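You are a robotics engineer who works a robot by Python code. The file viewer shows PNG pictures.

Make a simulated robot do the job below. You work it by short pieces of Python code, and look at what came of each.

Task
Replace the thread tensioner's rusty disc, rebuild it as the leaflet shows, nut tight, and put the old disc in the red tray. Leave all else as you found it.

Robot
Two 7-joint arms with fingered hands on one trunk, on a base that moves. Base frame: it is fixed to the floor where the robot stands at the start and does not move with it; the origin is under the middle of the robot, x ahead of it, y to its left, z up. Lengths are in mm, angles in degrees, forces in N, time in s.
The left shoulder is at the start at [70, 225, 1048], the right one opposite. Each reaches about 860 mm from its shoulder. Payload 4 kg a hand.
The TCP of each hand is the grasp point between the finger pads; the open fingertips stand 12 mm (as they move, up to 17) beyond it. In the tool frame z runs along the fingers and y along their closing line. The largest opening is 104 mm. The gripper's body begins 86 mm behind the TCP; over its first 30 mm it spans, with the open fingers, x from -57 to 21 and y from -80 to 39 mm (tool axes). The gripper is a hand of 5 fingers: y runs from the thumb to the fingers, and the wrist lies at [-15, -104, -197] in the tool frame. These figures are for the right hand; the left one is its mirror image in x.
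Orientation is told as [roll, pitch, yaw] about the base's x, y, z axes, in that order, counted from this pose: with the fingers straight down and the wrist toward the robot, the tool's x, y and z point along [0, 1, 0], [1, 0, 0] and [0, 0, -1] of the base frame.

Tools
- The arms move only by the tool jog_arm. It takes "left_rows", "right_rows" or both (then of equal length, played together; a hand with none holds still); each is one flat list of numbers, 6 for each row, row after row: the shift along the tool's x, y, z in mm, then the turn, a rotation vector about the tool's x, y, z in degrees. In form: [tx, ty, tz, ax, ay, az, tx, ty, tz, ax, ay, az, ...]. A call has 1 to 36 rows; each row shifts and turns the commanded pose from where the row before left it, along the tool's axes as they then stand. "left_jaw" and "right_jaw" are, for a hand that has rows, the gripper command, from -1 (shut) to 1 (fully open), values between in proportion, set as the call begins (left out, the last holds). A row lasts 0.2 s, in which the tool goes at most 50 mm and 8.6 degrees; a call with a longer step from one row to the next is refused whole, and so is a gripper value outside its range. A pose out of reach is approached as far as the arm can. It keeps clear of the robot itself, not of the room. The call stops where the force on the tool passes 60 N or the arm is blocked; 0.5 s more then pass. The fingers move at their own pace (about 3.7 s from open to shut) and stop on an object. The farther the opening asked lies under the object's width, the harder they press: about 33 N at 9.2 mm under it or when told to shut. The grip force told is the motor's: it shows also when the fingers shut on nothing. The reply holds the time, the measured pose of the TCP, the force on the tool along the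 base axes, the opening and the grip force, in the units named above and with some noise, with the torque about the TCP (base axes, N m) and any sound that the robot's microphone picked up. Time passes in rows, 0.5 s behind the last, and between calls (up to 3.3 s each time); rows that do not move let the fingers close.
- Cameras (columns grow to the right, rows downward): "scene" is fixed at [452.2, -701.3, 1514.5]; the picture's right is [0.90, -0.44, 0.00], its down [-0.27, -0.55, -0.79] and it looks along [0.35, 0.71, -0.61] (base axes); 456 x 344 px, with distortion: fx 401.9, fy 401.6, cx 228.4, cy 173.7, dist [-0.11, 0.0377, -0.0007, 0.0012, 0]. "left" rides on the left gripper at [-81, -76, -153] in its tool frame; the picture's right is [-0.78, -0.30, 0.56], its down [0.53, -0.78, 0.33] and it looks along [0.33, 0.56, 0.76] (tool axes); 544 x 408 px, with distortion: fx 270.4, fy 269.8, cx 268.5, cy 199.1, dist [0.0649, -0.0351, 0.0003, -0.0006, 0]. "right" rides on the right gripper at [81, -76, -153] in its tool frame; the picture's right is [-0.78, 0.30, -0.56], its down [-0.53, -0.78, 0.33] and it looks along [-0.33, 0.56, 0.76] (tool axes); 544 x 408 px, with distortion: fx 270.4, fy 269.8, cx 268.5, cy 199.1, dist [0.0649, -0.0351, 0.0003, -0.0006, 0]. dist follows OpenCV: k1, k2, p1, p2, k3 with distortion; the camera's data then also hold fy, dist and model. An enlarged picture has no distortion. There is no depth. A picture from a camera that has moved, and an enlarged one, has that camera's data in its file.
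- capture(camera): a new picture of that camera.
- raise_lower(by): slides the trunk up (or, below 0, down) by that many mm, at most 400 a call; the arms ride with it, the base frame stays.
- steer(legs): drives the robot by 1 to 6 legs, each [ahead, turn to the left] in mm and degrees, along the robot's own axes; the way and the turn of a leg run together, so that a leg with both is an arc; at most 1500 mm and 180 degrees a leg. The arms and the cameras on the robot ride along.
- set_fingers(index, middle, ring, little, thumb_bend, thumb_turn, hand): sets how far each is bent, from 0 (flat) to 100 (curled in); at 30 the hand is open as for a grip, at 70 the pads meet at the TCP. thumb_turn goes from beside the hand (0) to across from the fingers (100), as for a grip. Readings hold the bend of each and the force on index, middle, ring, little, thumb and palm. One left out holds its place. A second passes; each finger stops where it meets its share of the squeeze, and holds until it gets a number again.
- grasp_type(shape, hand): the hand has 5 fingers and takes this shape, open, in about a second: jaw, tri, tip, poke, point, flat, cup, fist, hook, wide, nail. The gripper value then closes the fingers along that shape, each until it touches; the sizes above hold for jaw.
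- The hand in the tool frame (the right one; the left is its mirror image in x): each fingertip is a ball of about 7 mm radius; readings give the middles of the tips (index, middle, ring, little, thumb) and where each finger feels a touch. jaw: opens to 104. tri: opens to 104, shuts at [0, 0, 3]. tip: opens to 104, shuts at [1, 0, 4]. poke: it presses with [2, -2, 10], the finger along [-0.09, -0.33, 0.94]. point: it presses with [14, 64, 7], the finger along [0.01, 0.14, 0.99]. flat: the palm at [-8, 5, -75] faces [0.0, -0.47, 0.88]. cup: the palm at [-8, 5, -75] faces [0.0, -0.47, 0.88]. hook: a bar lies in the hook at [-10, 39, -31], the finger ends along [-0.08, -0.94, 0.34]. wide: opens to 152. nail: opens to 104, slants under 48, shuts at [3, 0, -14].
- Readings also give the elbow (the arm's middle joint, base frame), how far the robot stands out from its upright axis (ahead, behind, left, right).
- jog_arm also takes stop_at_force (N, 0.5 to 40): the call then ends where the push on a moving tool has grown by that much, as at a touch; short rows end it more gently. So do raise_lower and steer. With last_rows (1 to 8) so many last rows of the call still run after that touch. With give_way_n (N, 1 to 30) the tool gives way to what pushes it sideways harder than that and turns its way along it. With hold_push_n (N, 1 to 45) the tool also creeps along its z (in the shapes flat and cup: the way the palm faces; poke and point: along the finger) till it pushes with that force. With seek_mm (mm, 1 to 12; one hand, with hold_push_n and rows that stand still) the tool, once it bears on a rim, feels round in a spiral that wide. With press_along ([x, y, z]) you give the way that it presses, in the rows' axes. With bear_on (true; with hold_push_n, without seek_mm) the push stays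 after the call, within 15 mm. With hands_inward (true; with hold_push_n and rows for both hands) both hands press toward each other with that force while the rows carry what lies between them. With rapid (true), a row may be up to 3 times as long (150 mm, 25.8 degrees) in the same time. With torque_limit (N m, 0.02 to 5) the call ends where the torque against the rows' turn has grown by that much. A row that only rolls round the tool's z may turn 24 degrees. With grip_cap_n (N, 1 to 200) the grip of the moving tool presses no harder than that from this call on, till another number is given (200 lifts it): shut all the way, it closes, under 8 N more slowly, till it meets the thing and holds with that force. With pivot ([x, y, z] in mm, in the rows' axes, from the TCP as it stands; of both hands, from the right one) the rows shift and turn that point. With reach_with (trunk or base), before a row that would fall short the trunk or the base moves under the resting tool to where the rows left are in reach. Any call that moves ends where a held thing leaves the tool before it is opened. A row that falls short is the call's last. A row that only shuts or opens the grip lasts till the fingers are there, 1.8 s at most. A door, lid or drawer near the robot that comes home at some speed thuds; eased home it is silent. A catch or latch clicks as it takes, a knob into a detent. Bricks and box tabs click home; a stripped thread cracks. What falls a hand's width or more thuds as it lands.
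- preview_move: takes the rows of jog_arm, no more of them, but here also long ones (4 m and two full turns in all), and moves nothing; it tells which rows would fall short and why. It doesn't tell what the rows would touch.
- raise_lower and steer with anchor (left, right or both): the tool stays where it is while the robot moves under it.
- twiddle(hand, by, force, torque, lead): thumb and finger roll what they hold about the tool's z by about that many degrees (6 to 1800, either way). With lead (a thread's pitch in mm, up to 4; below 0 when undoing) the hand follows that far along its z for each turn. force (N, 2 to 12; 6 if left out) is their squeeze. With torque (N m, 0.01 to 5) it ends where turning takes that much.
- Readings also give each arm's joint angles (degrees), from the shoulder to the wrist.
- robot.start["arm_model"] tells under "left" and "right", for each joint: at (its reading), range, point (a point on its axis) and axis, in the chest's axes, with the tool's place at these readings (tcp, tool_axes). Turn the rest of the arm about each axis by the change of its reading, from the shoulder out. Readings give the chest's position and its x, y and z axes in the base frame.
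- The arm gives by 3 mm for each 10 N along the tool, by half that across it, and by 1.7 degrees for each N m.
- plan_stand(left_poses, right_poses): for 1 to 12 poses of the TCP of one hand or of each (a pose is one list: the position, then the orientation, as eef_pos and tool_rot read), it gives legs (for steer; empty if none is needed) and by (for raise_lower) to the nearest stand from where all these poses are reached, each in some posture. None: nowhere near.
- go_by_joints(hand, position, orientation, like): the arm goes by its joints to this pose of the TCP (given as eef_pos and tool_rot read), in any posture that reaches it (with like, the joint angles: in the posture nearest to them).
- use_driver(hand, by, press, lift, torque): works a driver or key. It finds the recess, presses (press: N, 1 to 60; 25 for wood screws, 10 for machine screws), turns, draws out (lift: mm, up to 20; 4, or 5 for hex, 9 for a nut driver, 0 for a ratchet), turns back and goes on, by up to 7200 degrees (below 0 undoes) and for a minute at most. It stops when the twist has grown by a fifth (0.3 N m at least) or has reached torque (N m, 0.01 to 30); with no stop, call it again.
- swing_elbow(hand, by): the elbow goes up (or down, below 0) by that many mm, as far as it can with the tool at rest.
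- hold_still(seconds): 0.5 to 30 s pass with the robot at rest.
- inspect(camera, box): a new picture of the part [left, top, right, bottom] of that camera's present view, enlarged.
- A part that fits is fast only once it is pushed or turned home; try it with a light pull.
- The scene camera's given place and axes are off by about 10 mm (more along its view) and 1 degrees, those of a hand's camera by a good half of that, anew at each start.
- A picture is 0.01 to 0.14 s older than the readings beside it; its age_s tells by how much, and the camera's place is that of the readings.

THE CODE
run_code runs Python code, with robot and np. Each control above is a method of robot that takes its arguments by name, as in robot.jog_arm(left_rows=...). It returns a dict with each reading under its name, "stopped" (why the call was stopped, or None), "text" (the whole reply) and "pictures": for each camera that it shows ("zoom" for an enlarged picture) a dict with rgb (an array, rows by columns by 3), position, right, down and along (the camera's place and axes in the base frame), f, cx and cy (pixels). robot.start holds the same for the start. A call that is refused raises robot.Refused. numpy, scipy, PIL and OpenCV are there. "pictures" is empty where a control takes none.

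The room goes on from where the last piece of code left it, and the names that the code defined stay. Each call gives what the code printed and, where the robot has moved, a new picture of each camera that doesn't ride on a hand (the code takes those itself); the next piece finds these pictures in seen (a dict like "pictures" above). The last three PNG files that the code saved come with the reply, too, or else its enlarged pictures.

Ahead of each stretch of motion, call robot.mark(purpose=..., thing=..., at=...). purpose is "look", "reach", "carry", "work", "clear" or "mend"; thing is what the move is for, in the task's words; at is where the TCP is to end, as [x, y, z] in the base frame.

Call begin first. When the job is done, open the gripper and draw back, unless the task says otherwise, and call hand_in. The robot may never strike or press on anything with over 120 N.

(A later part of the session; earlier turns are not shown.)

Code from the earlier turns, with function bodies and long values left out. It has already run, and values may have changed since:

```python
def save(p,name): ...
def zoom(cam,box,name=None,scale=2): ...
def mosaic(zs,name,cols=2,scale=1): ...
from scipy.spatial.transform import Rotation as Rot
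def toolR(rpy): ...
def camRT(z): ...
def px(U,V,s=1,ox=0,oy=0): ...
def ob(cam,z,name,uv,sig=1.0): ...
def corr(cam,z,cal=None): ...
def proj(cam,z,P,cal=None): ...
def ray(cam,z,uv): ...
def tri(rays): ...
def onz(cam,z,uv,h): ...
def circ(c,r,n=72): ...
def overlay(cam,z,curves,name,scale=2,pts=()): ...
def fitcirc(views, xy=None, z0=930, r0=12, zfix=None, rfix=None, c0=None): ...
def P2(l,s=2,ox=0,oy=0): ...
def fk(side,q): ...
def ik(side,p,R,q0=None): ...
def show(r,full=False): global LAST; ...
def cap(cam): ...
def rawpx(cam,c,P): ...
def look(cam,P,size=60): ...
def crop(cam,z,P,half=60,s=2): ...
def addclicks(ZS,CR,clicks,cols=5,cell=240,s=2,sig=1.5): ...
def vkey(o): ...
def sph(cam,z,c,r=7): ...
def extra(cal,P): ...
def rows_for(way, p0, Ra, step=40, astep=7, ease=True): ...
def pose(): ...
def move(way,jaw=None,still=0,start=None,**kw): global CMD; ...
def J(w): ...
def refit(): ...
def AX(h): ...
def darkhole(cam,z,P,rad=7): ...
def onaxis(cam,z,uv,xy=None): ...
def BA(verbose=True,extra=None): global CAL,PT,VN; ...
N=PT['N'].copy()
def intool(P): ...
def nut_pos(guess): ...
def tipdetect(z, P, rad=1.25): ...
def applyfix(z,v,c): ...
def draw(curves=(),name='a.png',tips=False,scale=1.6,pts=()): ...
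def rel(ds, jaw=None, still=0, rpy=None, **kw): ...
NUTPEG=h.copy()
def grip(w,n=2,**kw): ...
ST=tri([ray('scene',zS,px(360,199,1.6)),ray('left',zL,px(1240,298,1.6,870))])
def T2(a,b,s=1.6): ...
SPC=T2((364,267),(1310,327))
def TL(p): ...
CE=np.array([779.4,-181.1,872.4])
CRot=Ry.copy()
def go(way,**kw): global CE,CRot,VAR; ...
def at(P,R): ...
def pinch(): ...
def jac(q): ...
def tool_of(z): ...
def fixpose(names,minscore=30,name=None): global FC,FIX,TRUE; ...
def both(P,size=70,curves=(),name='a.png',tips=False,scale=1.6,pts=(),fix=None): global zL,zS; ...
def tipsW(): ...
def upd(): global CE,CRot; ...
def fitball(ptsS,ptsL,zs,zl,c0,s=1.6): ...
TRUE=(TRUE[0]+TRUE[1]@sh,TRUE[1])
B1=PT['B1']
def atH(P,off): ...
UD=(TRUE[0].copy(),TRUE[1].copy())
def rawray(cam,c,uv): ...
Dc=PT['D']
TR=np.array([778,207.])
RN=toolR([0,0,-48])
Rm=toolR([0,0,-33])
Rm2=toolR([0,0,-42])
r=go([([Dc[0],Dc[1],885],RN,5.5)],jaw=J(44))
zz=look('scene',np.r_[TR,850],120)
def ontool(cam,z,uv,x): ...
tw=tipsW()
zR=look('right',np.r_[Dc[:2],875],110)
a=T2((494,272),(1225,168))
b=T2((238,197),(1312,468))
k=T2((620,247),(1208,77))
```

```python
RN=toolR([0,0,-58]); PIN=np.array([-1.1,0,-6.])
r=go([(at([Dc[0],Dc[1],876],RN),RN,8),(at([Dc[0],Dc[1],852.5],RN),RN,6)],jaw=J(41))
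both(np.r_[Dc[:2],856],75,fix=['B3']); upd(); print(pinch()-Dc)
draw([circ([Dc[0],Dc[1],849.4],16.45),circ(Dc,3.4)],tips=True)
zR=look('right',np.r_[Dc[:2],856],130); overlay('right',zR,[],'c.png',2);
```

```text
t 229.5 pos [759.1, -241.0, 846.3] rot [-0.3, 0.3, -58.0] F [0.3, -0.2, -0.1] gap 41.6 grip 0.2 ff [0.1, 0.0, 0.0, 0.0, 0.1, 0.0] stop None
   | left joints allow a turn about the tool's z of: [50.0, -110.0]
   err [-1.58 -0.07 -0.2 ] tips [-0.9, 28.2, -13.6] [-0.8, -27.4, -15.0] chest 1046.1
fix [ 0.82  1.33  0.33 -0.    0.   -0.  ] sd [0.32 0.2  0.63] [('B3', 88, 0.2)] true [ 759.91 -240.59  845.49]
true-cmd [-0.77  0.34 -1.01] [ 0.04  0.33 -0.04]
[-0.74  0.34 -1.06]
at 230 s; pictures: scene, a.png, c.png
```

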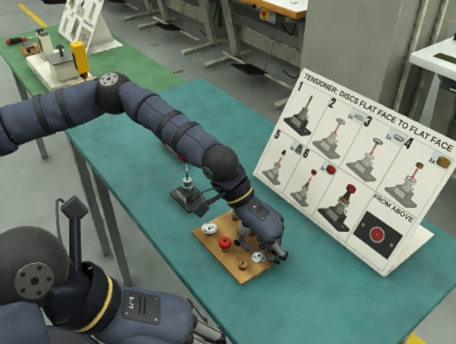

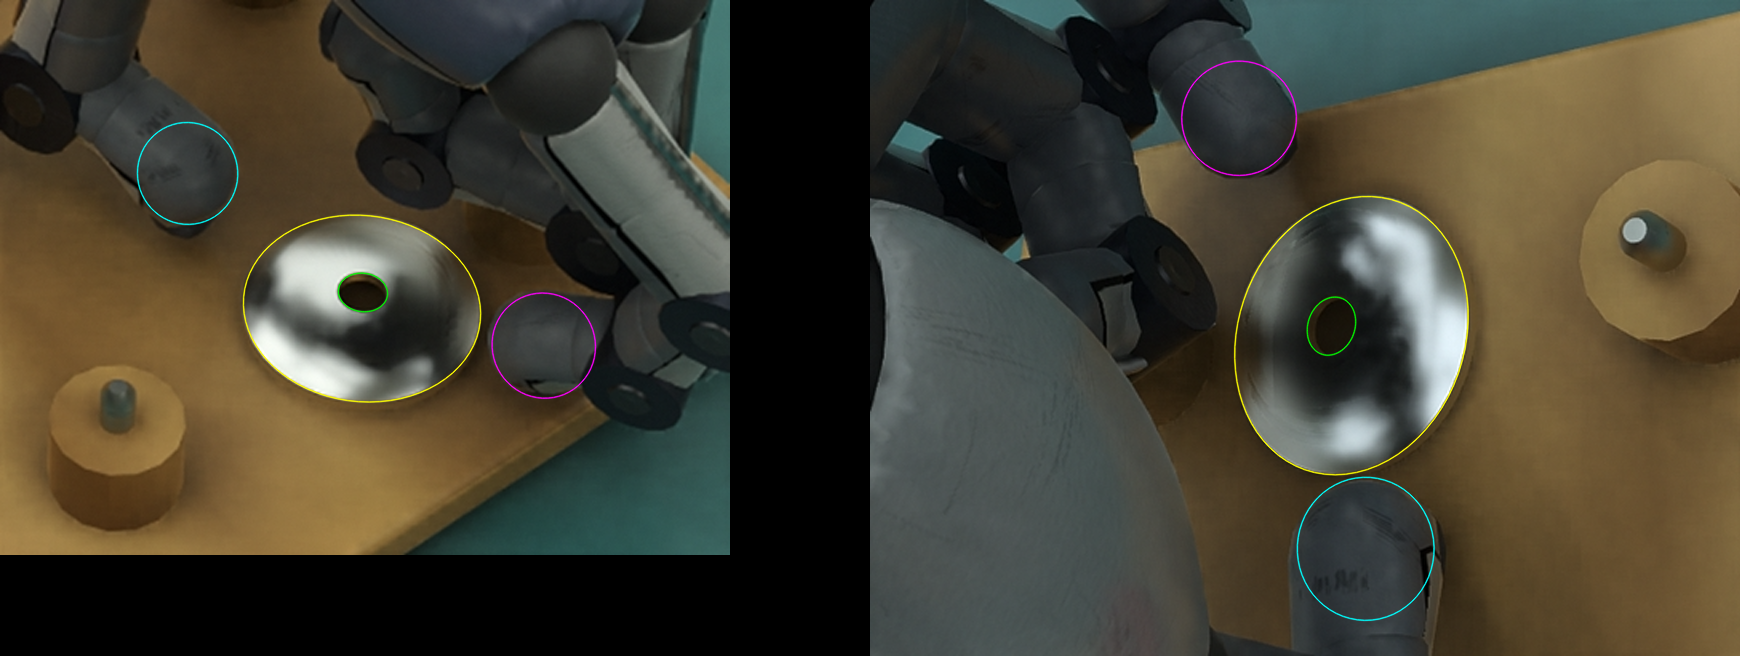

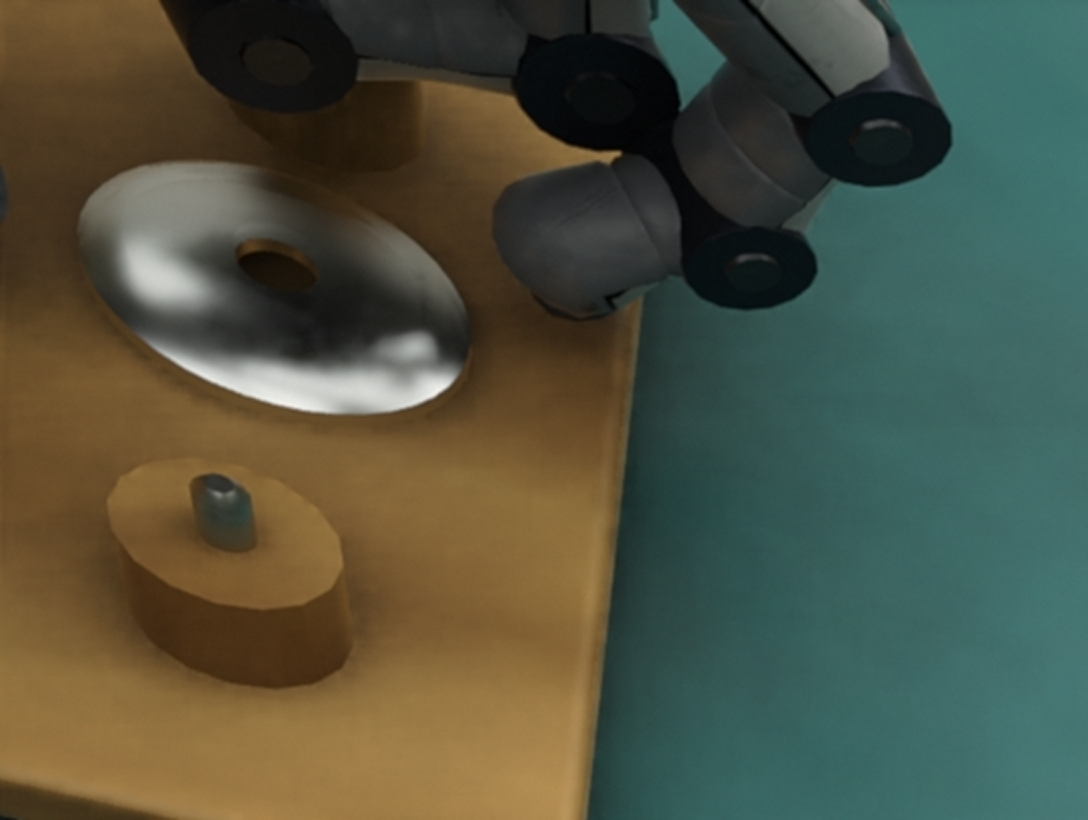

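```python
robot.mark(purpose='reach',thing='new disc',at=[760.6,-240.9,842])
r=go([(CE+[.6,-.25,-1.5],CRot,2),(CE+[.6,-.25,-7],CRot,1.1)],stop_at_force=2.5)
print(r.get('left_touch'))
ff=r['left_finger forces']
assert r['stopped'] and max(ff[1:4])<.5
r=grip(0,4,grip_cap_n=5,hold_push_n=3)
both(np.r_[Dc[:2],856],65,fix=['B3']); upd(); print(pinch()-Dc)
draw([circ([Dc[0],Dc[1],849.4],16.45),circ(Dc,3.4)])
zR=look('right',np.r_[Dc[:2],856],150); overlay('right',zR,[],'c.png',2);
```

```text
t 231.4 pos [760.0, -241.6, 841.1] rot [-0.4, 0.3, -57.9] F [-0.1, -0.2, 1.6] gap 41.1 grip 0.1 ff [1.7, 0.1, 0.1, 0.0, 0.1, 0.1] stop stopped in row 6 (left hand): the force on the tool changed by as much as was asked; the commanded pose now lies on the row's line, as far along as the tool got
   | left_touch: [[-4.2, 23.8, -5.8], -, -, -, -]
   | left joints allow a turn about the tool's z of: [50.0, -110.0]
   | stopped in row 6 (left hand): the force on the tool changed by as much as was asked; the commanded pose now lies on the row's line, as far along as the tool got
   err [-0.51 -0.76  2.61] tips [-1.1, 27.2, -13.6] [-0.8, -27.4, -15.0] chest 1046.1
[[-4.2, 23.8, -5.8], None, None, None, None]
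t 233.5 pos [759.8, -241.2, 840.8] rot [-0.4, 0.3, -57.9] F [-0.3, 0.1, 2.0] gap 26.5 grip 5.1 ff [7.3, 0.0, 0.1, 0.1, 6.6, 0.1] stop None
   | left_mean force: [0.12, 0.78, 3.38]
   | left_touch: [[-0.1, 14.9, -7.8], -, -, -, [-1.2, -17.0, -7.0]]
   | left joints allow a turn about the tool's z of: [50.0, -110.0]
   tips [-2.1, 20.1, -13.4] [-2.2, -23.6, -14.9] [10.0, -3.2, -56.7]
fix [ 1.16  1.38  0.45 -0.    0.01 -0.  ] sd [0.34 0.21 0.65] [('B3', 96, 0.2)] true [ 760.09 -240.71  842.06]
true-cmd [-0.42  0.13  0.96] [-0.1  -0.01  0.05]
[-0.55  0.23 -4.49]
at 234 s; pictures: scene, a.png, c.png
```

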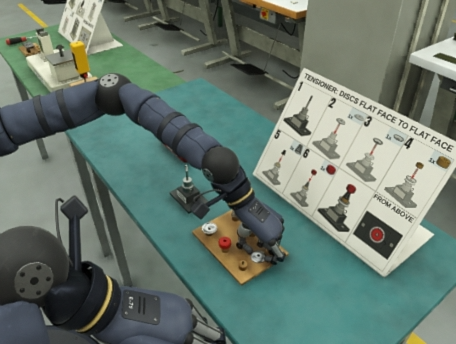

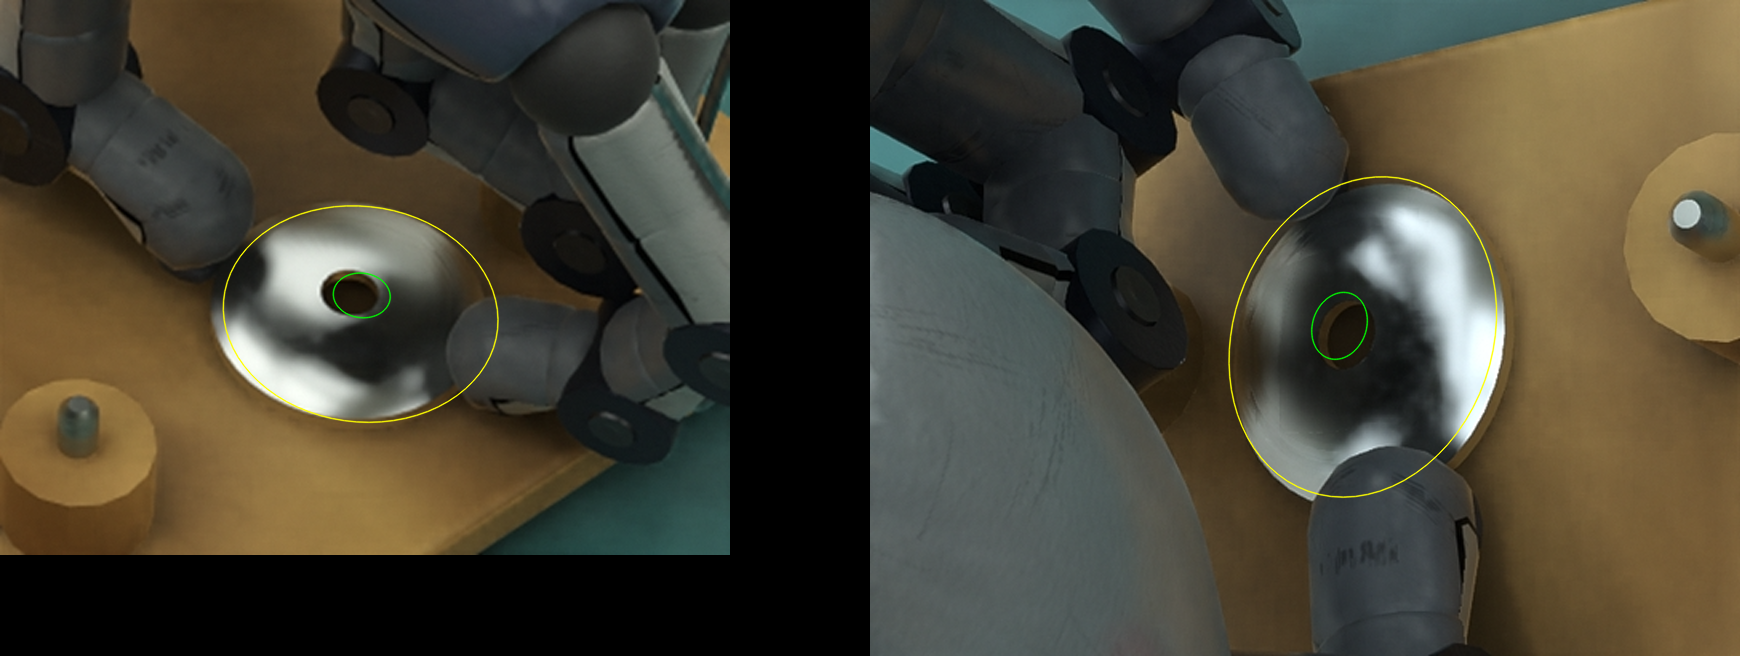

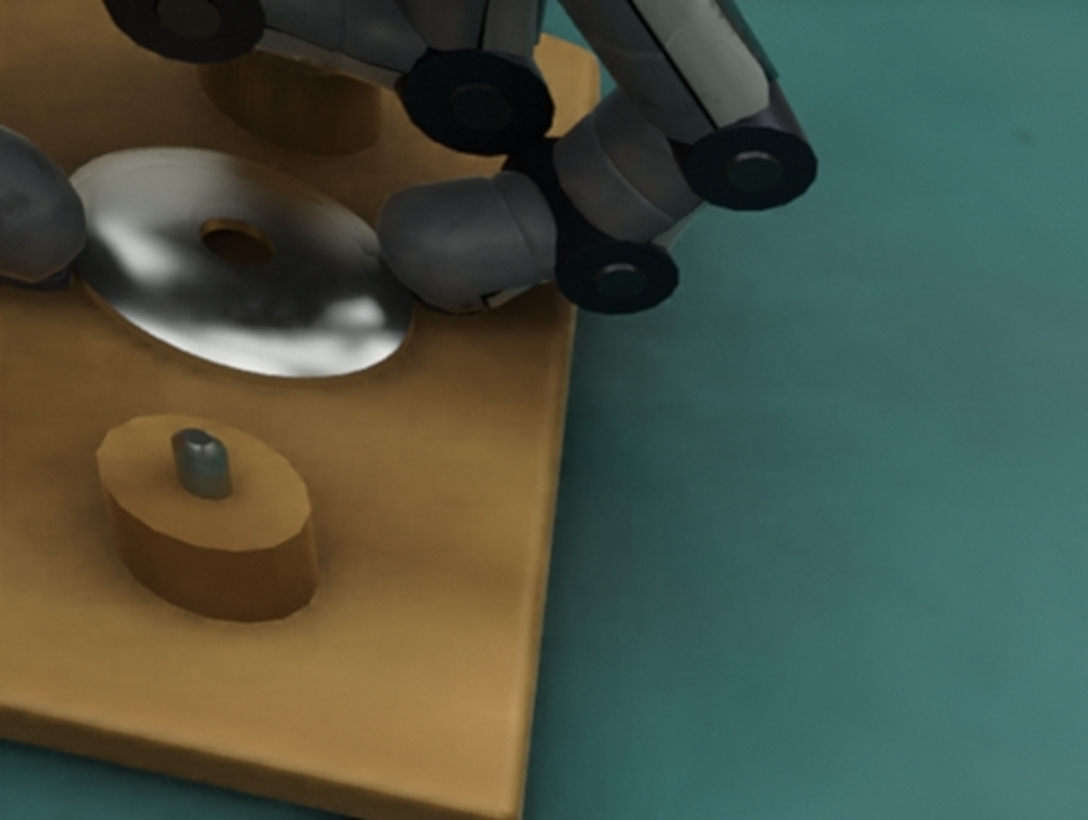

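```python
robot.mark(purpose='carry',thing='new disc',at=[float(N[0]),float(N[1]),893])
r=go([(CE+[0,0,8],CRot,8)])
both(np.r_[Dc[:2],860],65,fix=['B3']); upd(); print(pinch()-Dc)
draw([])
zR=look('right',np.r_[Dc[:2],856],150); overlay('right',zR,[],'c.png',2);
```

```text
t 234.2 pos [760.2, -241.4, 847.9] rot [-0.4, 0.4, -57.9] F [0.3, 0.3, 0.5] gap 26.2 grip 5.0 ff [5.6, 0.0, 0.1, 0.0, 5.3, 0.1] stop None
   | left_touch: [[1.2, 15.3, -7.5], -, -, -, [-0.9, -16.4, -7.0]]
   | left joints allow a turn about the tool's z of: [50.0, -110.0]
   err [ 0.11 -0.69 -2.16] tips [-2.5, 20.0, -12.5] [-1.8, -22.7, -14.0] chest 1046.0
fix [-0.53  0.35 -0.01  0.   -0.    0.  ] sd [0.33 0.2  0.65] [('B3', 88, 0.2)] true [ 759.88 -240.28  848.8 ]
true-cmd [-0.21  0.43 -1.26] [-0.03  0.11 -0.02]
[-0.75  0.65  2.25]
at 234 s; pictures: scene, a.png, c.png
```

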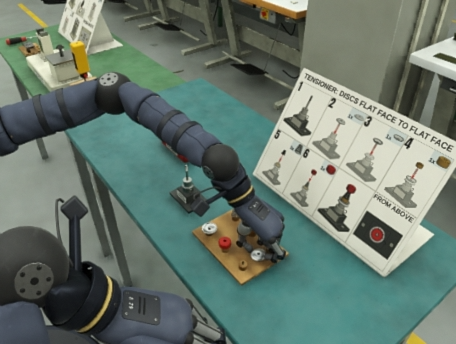

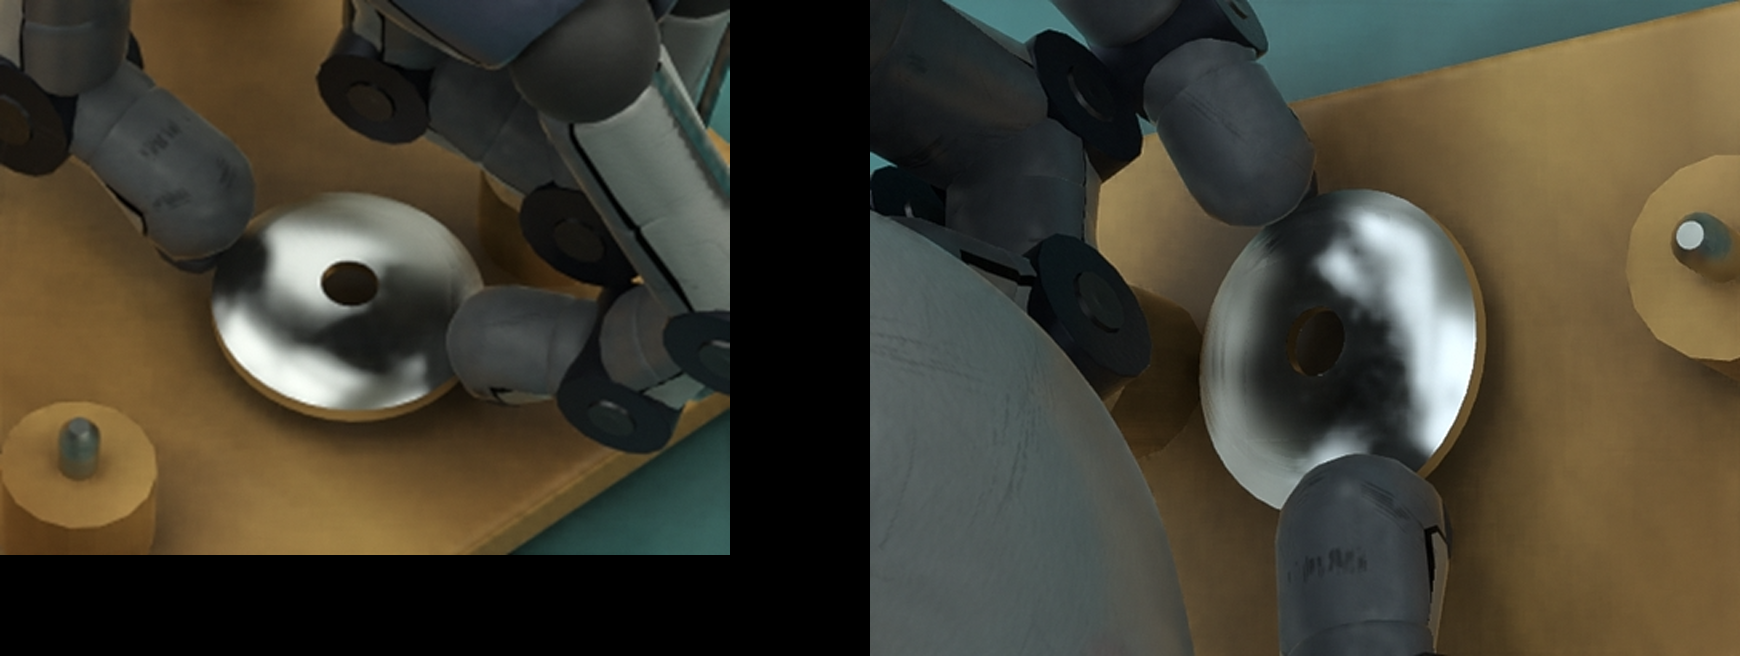

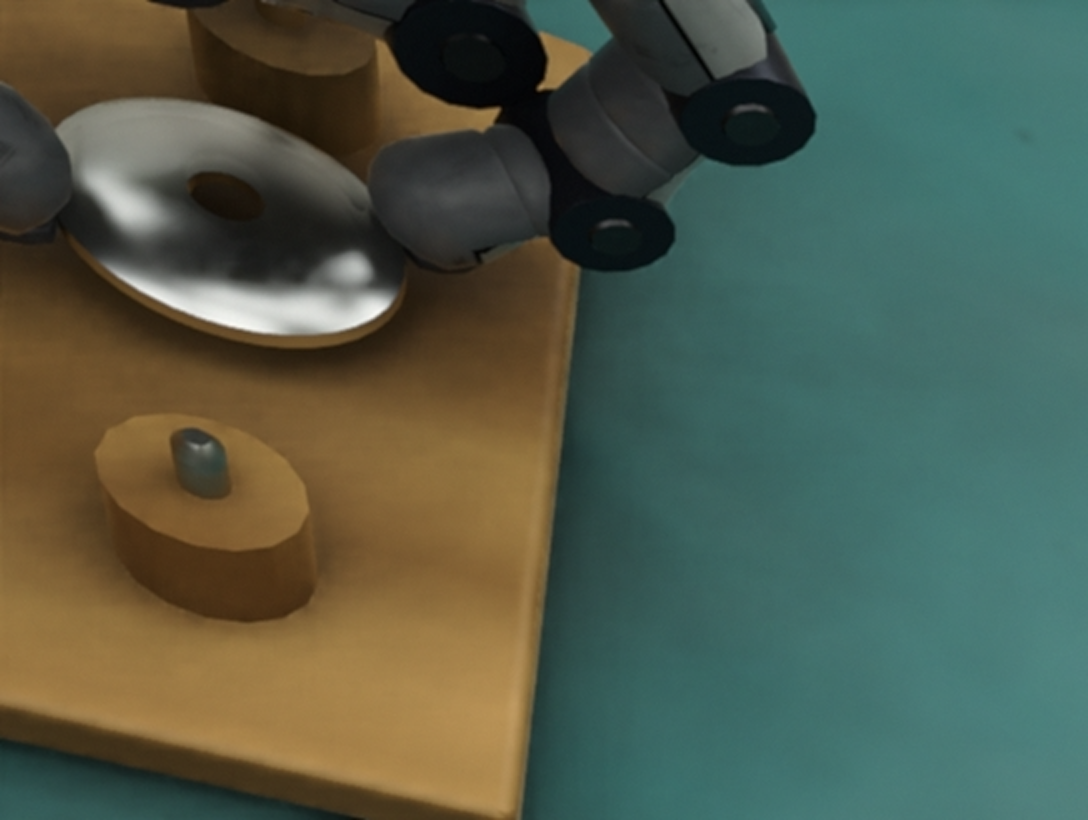

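```python
h=T2((349,283),(1316,342)); offN=TRUE[1].T@(h-TRUE[0])
Rz=lambda a: Rot.from_euler('z',a,degrees=True).as_matrix()
Rs=Rz(33)@CRot@Rot.from_euler('y',-2,degrees=True).as_matrix()
tg=AX(951)-Rs@offN
r=go([(CE+[0,0,32],CRot,8),([745,-185,925],Rz(9)@CRot,22),([tg[0]+6,tg[1]-30,tg[2]+16],Rz(-2)@Rs,26),(tg+[0,0,12],Rs,12),(tg,Rs,4)],still=1)
LM=['RR','RL','B3','A3']
both(AX(950),55,fix=LM); upd(); g=TRUE[0]+TRUE[1]@offN; print(g-ST)
draw([circ(g,3.4),circ(g-[0,0,3.15],16.45),circ(ST,1.8)])
```

```text
pt [ 758.62 -240.31  858.35] tool [-1.15 -0.67 -9.54] miss 0.3
t 238.8 pos [702.6, -0.1, 941.7] rot [-2.3, 0.1, -25.4] F [-0.1, -0.4, -0.1] gap 26.2 grip 5.3 ff [5.5, 0.0, 0.1, 0.0, 5.5, 0.0] stop None
   | left_touch: [[1.1, 14.7, -7.6], -, -, -, [-1.4, -17.0, -6.8]]
   | left joints allow a turn about the tool's z of: [190.0, -150.0]
   err [ 1.54 -1.4   0.28] tips [-2.5, 20.0, -12.5] [-1.8, -22.7, -14.0] chest 1046.2
fix [-0.78  1.86 -0.65  0.02  0.03  0.06] sd [0.22 0.21 0.29] [('RR', 108, 0.6), ('RL', 94, 1.1), ('B3', 82, 0.5), ('A3', 96, 0.4)] true [702.17  -0.28 942.1 ]
true-cmd [ 1.11 -1.58  0.68] [ 0.17 -0.19 -0.37]
[ 1.07 -1.6   7.31]
at 239 s; pictures: scene, a.png
```

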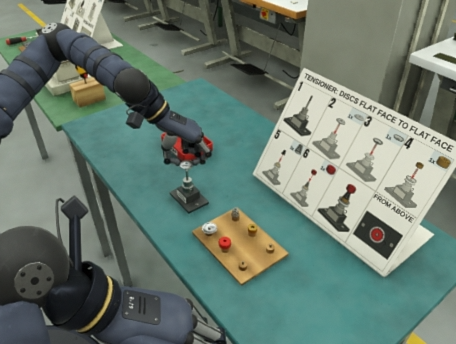

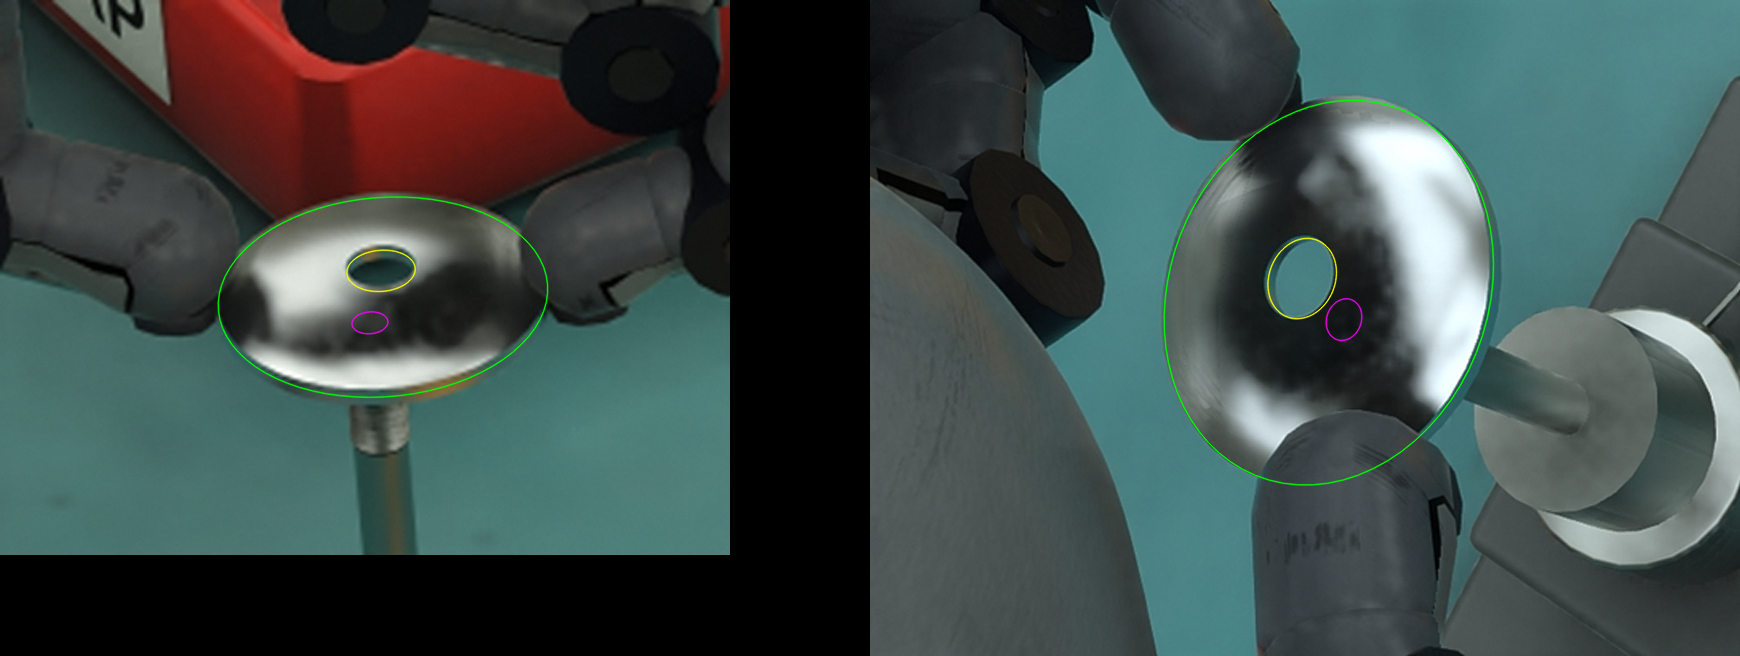

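```python
h=T2((381,268),(1302,277)); offN=TRUE[1].T@(h-TRUE[0]); e=ST+[0,0,2.4]-h; print(e)
r=go([(CE+[e[0],e[1],-2],CRot,3),(CE+e,CRot,2)])
both(AX(946),50,fix=LM); upd(); g=TRUE[0]+TRUE[1]@offN; print(g-ST)
draw([circ(g,3.4),circ(g-[0,0,3.15],16.45),circ(ST,1.8)])
```

```text
pt [701.18  -0.82 951.95] tool [-1.29 -0.67 -9.81] miss 0.22
[-1.02  1.71 -5.18]
t 239.9 pos [701.6, 1.7, 935.2] rot [-2.3, 0.1, -25.4] F [-0.7, -0.3, -0.1] gap 26.2 grip 5.4 ff [5.6, 0.1, 0.0, 0.0, 5.5, 0.1] stop None
   | left_touch: [[-0.1, 15.2, -7.8], -, -, -, [-1.5, -16.9, -6.3]]
   | left joints allow a turn about the tool's z of: [200.0, -150.0]
   err [ 0.45  0.27 -1.72] tips [-2.5, 20.0, -12.5] [-1.8, -22.7, -14.0] chest 1046.2
fix [ 0.32  0.92  0.52  0.03 -0.   -0.07] sd [0.21 0.21 0.29] [('RR', 100, 0.9), ('RL', 91, 1.0), ('B3', 83, 0.3), ('A3', 80, 0.5)] true [701.24   2.28 935.73]
true-cmd [ 0.09  0.85 -1.18] [-0.12  0.06  0.01]
[0.1  0.87 1.22]
at 240 s; pictures: scene, a.png
```

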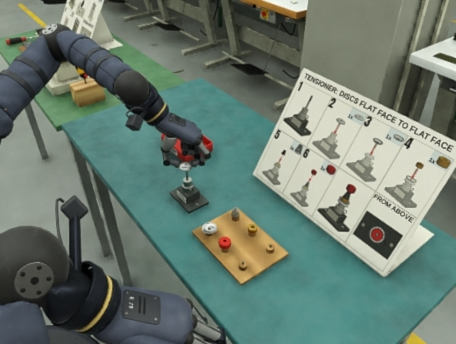

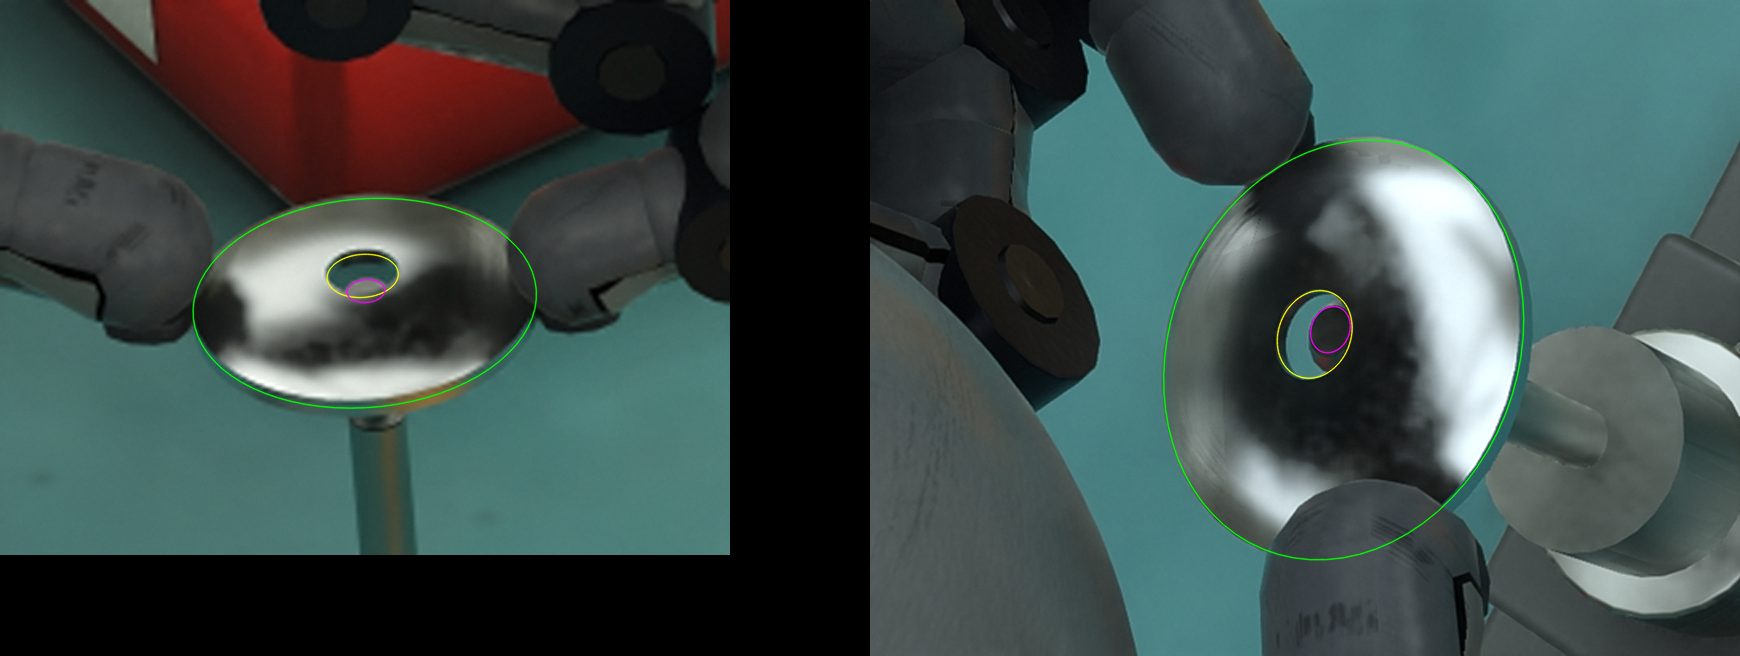

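```python
r=go([(CE+[-.1,-.65,-.8],CRot,1.2),(CE+[-.1,-.65,-9],CRot,1.7)],stop_at_force=2)
both(AX(938),50,fix=LM); upd(); g=TRUE[0]+TRUE[1]@offN; print(g-ST)
draw([circ(g-[0,0,3.15],16.45),circ(ST,1.8)])
```

```text
t 241.5 pos [701.4, 1.7, 926.3] rot [-2.2, 0.1, -25.4] F [-0.5, -0.7, 0.1] gap 26.2 grip 5.5 ff [5.5, 0.1, 0.1, 0.0, 5.5, 0.0] stop None
   | left_touch: [[0.7, 14.8, -8.4], -, -, -, [-0.9, -17.1, -6.5]]
   | left joints allow a turn about the tool's z of: [200.0, -150.0]
   err [ 0.26  0.07 -0.43] tips [-2.5, 20.0, -12.5] [-1.8, -22.7, -14.0] chest 1046.2
fix [0.25 1.38 0.22 0.01 0.02 0.04] sd [0.21 0.2  0.28] [('RR', 101, 0.9), ('RL', 90, 1.1), ('B3', 89, 0.4), ('A3', 70, 0.3)] true [701.46   1.47 927.15]
true-cmd [ 0.31 -0.16  0.42] [-0.01 -0.05 -0.06]
[ 0.31  0.06 -7.36]
at 241 s; pictures: scene, a.png
```

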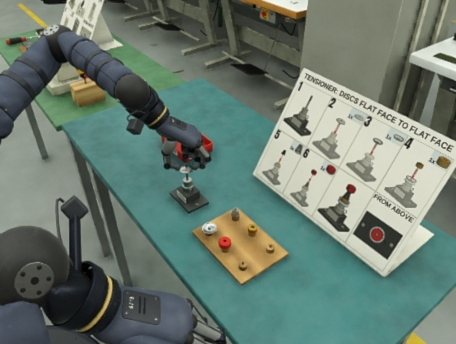

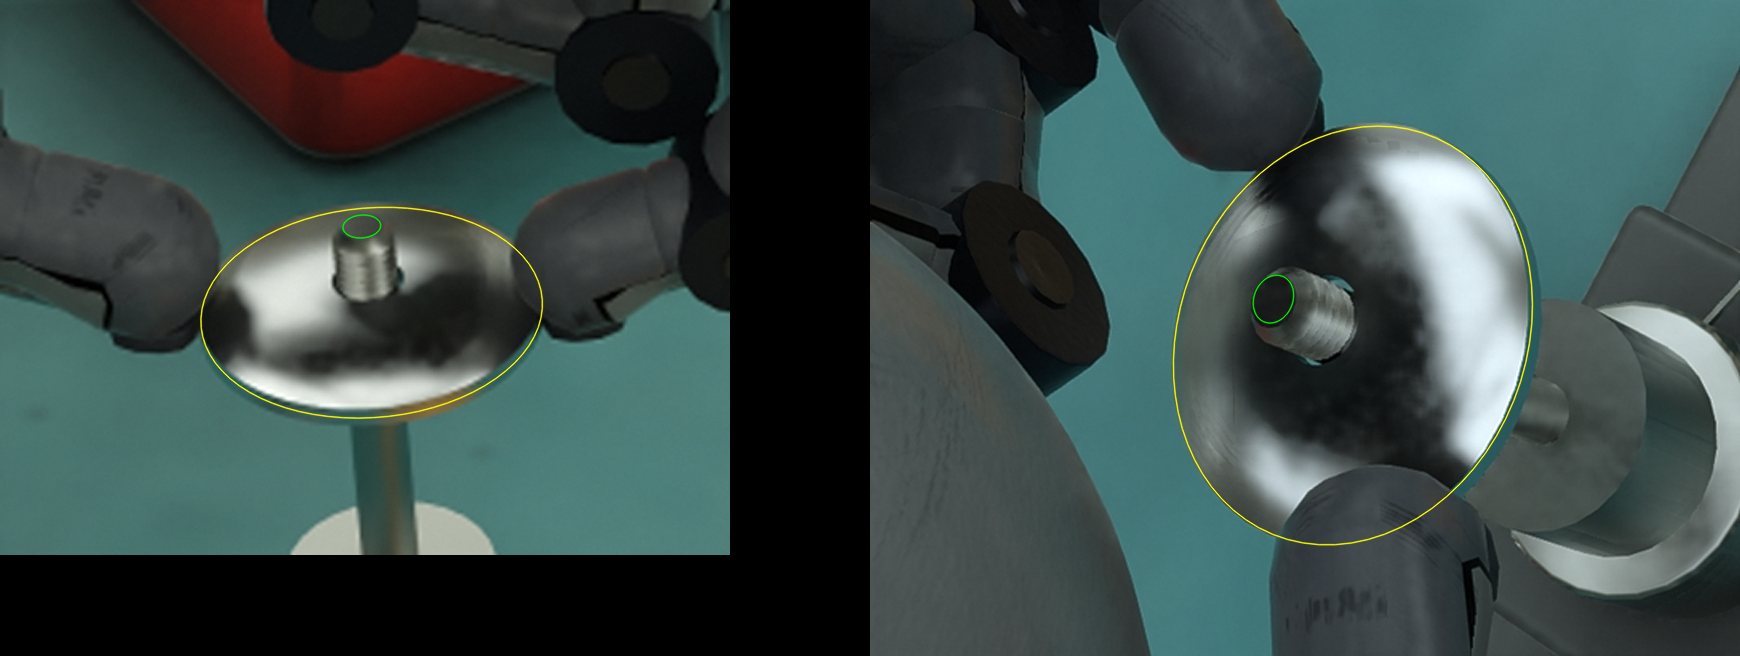

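```python
r=go([(CE+[-.2,0,-28],CRot,4),(CE+[-.2,0,-33.5],CRot,2)],stop_at_force=2.2)
both(AX(918),75,fix=LM); upd(); g=TRUE[0]+TRUE[1]@offN; print(g-AX(903.4))
draw([circ(AX(898.6),16.45),circ(ST,1.8)])
```

```text
t 244.2 pos [701.0, 2.1, 893.2] rot [-2.3, 0.1, -25.4] F [-0.6, -0.1, -0.3] gap 25.4 grip 4.8 ff [5.1, 0.0, 0.0, 0.0, 5.1, 0.0] stop None
   | left_touch: [[0.9, 16.1, -7.4], -, -, -, [-0.2, -16.8, -6.6]]
   | left joints allow a turn about the tool's z of: [200.0, -150.0]
   err [-0.26  0.63 -0.45] tips [-3.2, 20.1, -13.0] [-1.4, -22.1, -15.3] chest 1043.9
fix [-0.24  1.19 -0.08  0.    0.   -0.  ] sd [0.42 0.26 0.66] [('RR', 92, 0.3)] true [700.92   2.11 894.02]
true-cmd [-0.34  0.64  0.37] [ 0.07 -0.03  0.08]
[-0.23  0.69  0.47]
at 244 s; pictures: scene, a.png
```

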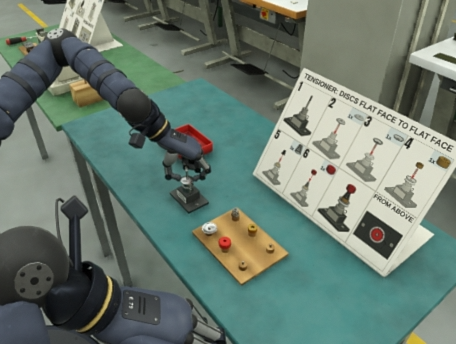

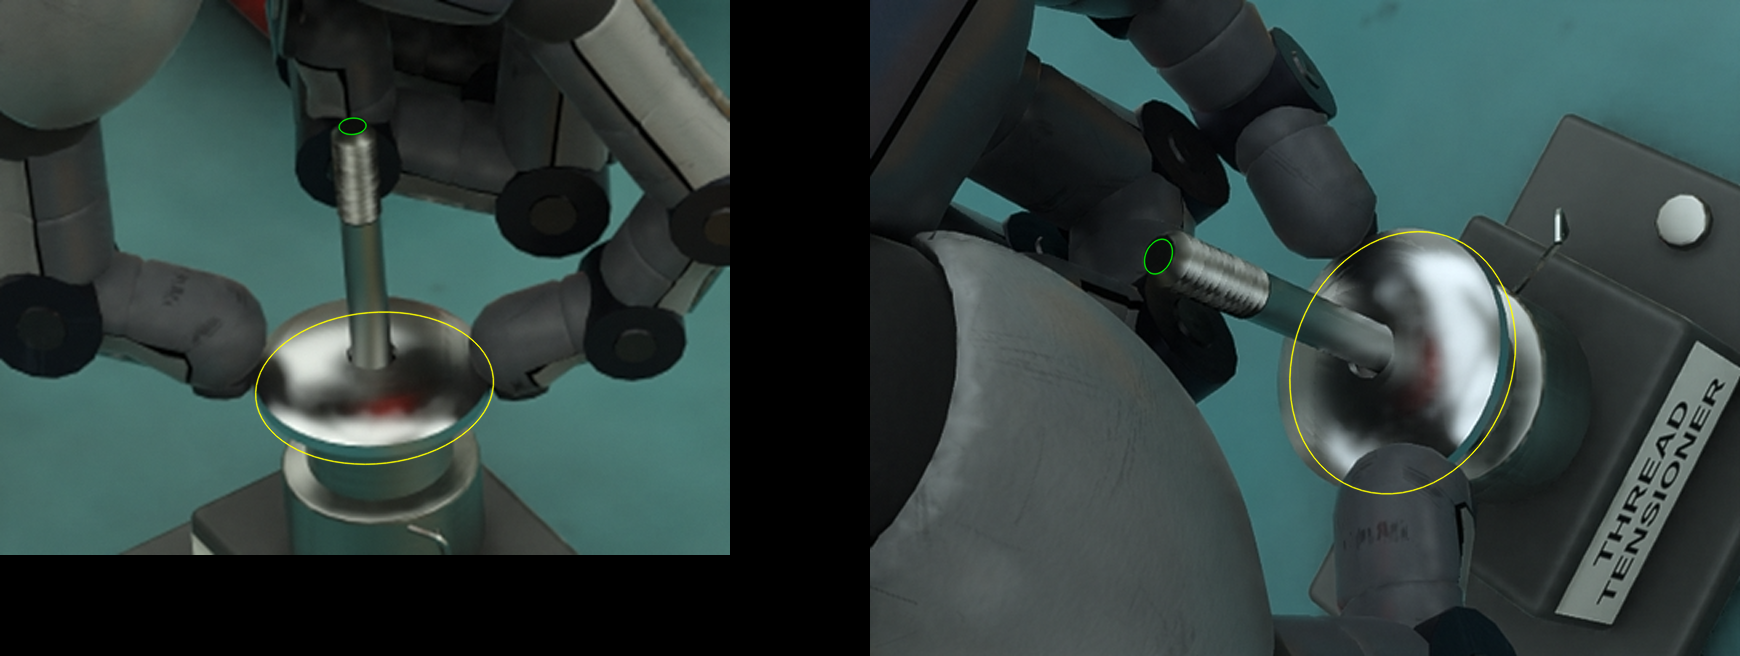

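```python
robot.mark(purpose='clear',thing='new disc',at=[float(CE[0]),float(CE[1]),962])
r=grip(41,1)
r=go([(CE+[0,0,12],CRot,7),(CE+[0,0,68],CRot,15)])
robot.mark(purpose='reach',thing='upper disc',at=UD[0].tolist())
r=show(robot.grasp_type(shape='tip',hand='left'))
PIN=np.array([0,.5,3.5])
both(AX(905),55,fix=LM); upd()
draw([circ(AX(898.6),16.45)],name='b.png')
both(B1,50,fix=LM)
draw([circ(B1+[0,0,-1.3],16.5),circ(B1,1.25)])
zz=look('scene',np.r_[TR,850],120); overlay('scene',zz,[],'c.png',1.3);
```

```text
t 245.5 pos [701.1, 2.0, 893.3] rot [-2.3, 0.1, -25.4] F [0.1, 0.2, -0.2] gap 41.6 grip 0.0 ff [0.0, 0.1, 0.1, 0.1, 0.0, 0.1] stop None
   | left_mean force: [-0.11, -0.05, 0.22]
   | left joints allow a turn about the tool's z of: [200.0, -150.0]
   tips [-1.6, 28.1, -14.0] [-0.9, -29.2, -15.1] [9.3, -3.1, -47.7]
t 247.1 pos [700.4, 2.5, 962.6] rot [-2.3, 0.1, -25.4] F [-0.1, 0.0, -0.3] gap 41.1 grip 0.1 ff [0.0, 0.1, 0.0, 0.0, 0.0, 0.0] stop None
   | left joints allow a turn about the tool's z of: [190.0, -150.0]
   err [-0.52  0.39  0.58] tips [-0.6, 27.0, -14.6] [-0.9, -29.2, -15.1] chest 1046.4
t 248.0 pos [701.2, 2.7, 961.8] rot [-2.3, 0.1, -25.4] F [-0.1, -0.1, 0.4] gap 100.1 grip 0.0 ff [0.0, 0.0, 0.0, 0.0, 0.0, 0.1] stop None
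fix [0.19 0.98 0.11 0.   0.01 0.04] sd [0.22 0.22 0.29] [('RR', 105, 0.8), ('RL', 98, 0.9), ('B3', 82, 0.5), ('A3', 90, 0.4)] true [701.67   2.55 961.94]
true-cmd [ 0.75  0.44 -0.08] [-0.03 -0.02 -0.05]
fix [0.19 0.98 0.11 0.   0.01 0.04] sd [0.22 0.22 0.29] [('RR', 107, 0.8), ('RL', 107, 0.9), ('B3', 87, 0.5), ('A3', 92, 0.3)] true [701.67   2.55 961.94]
at 248 s; pictures: scene, b.png, a.png, c.png
```

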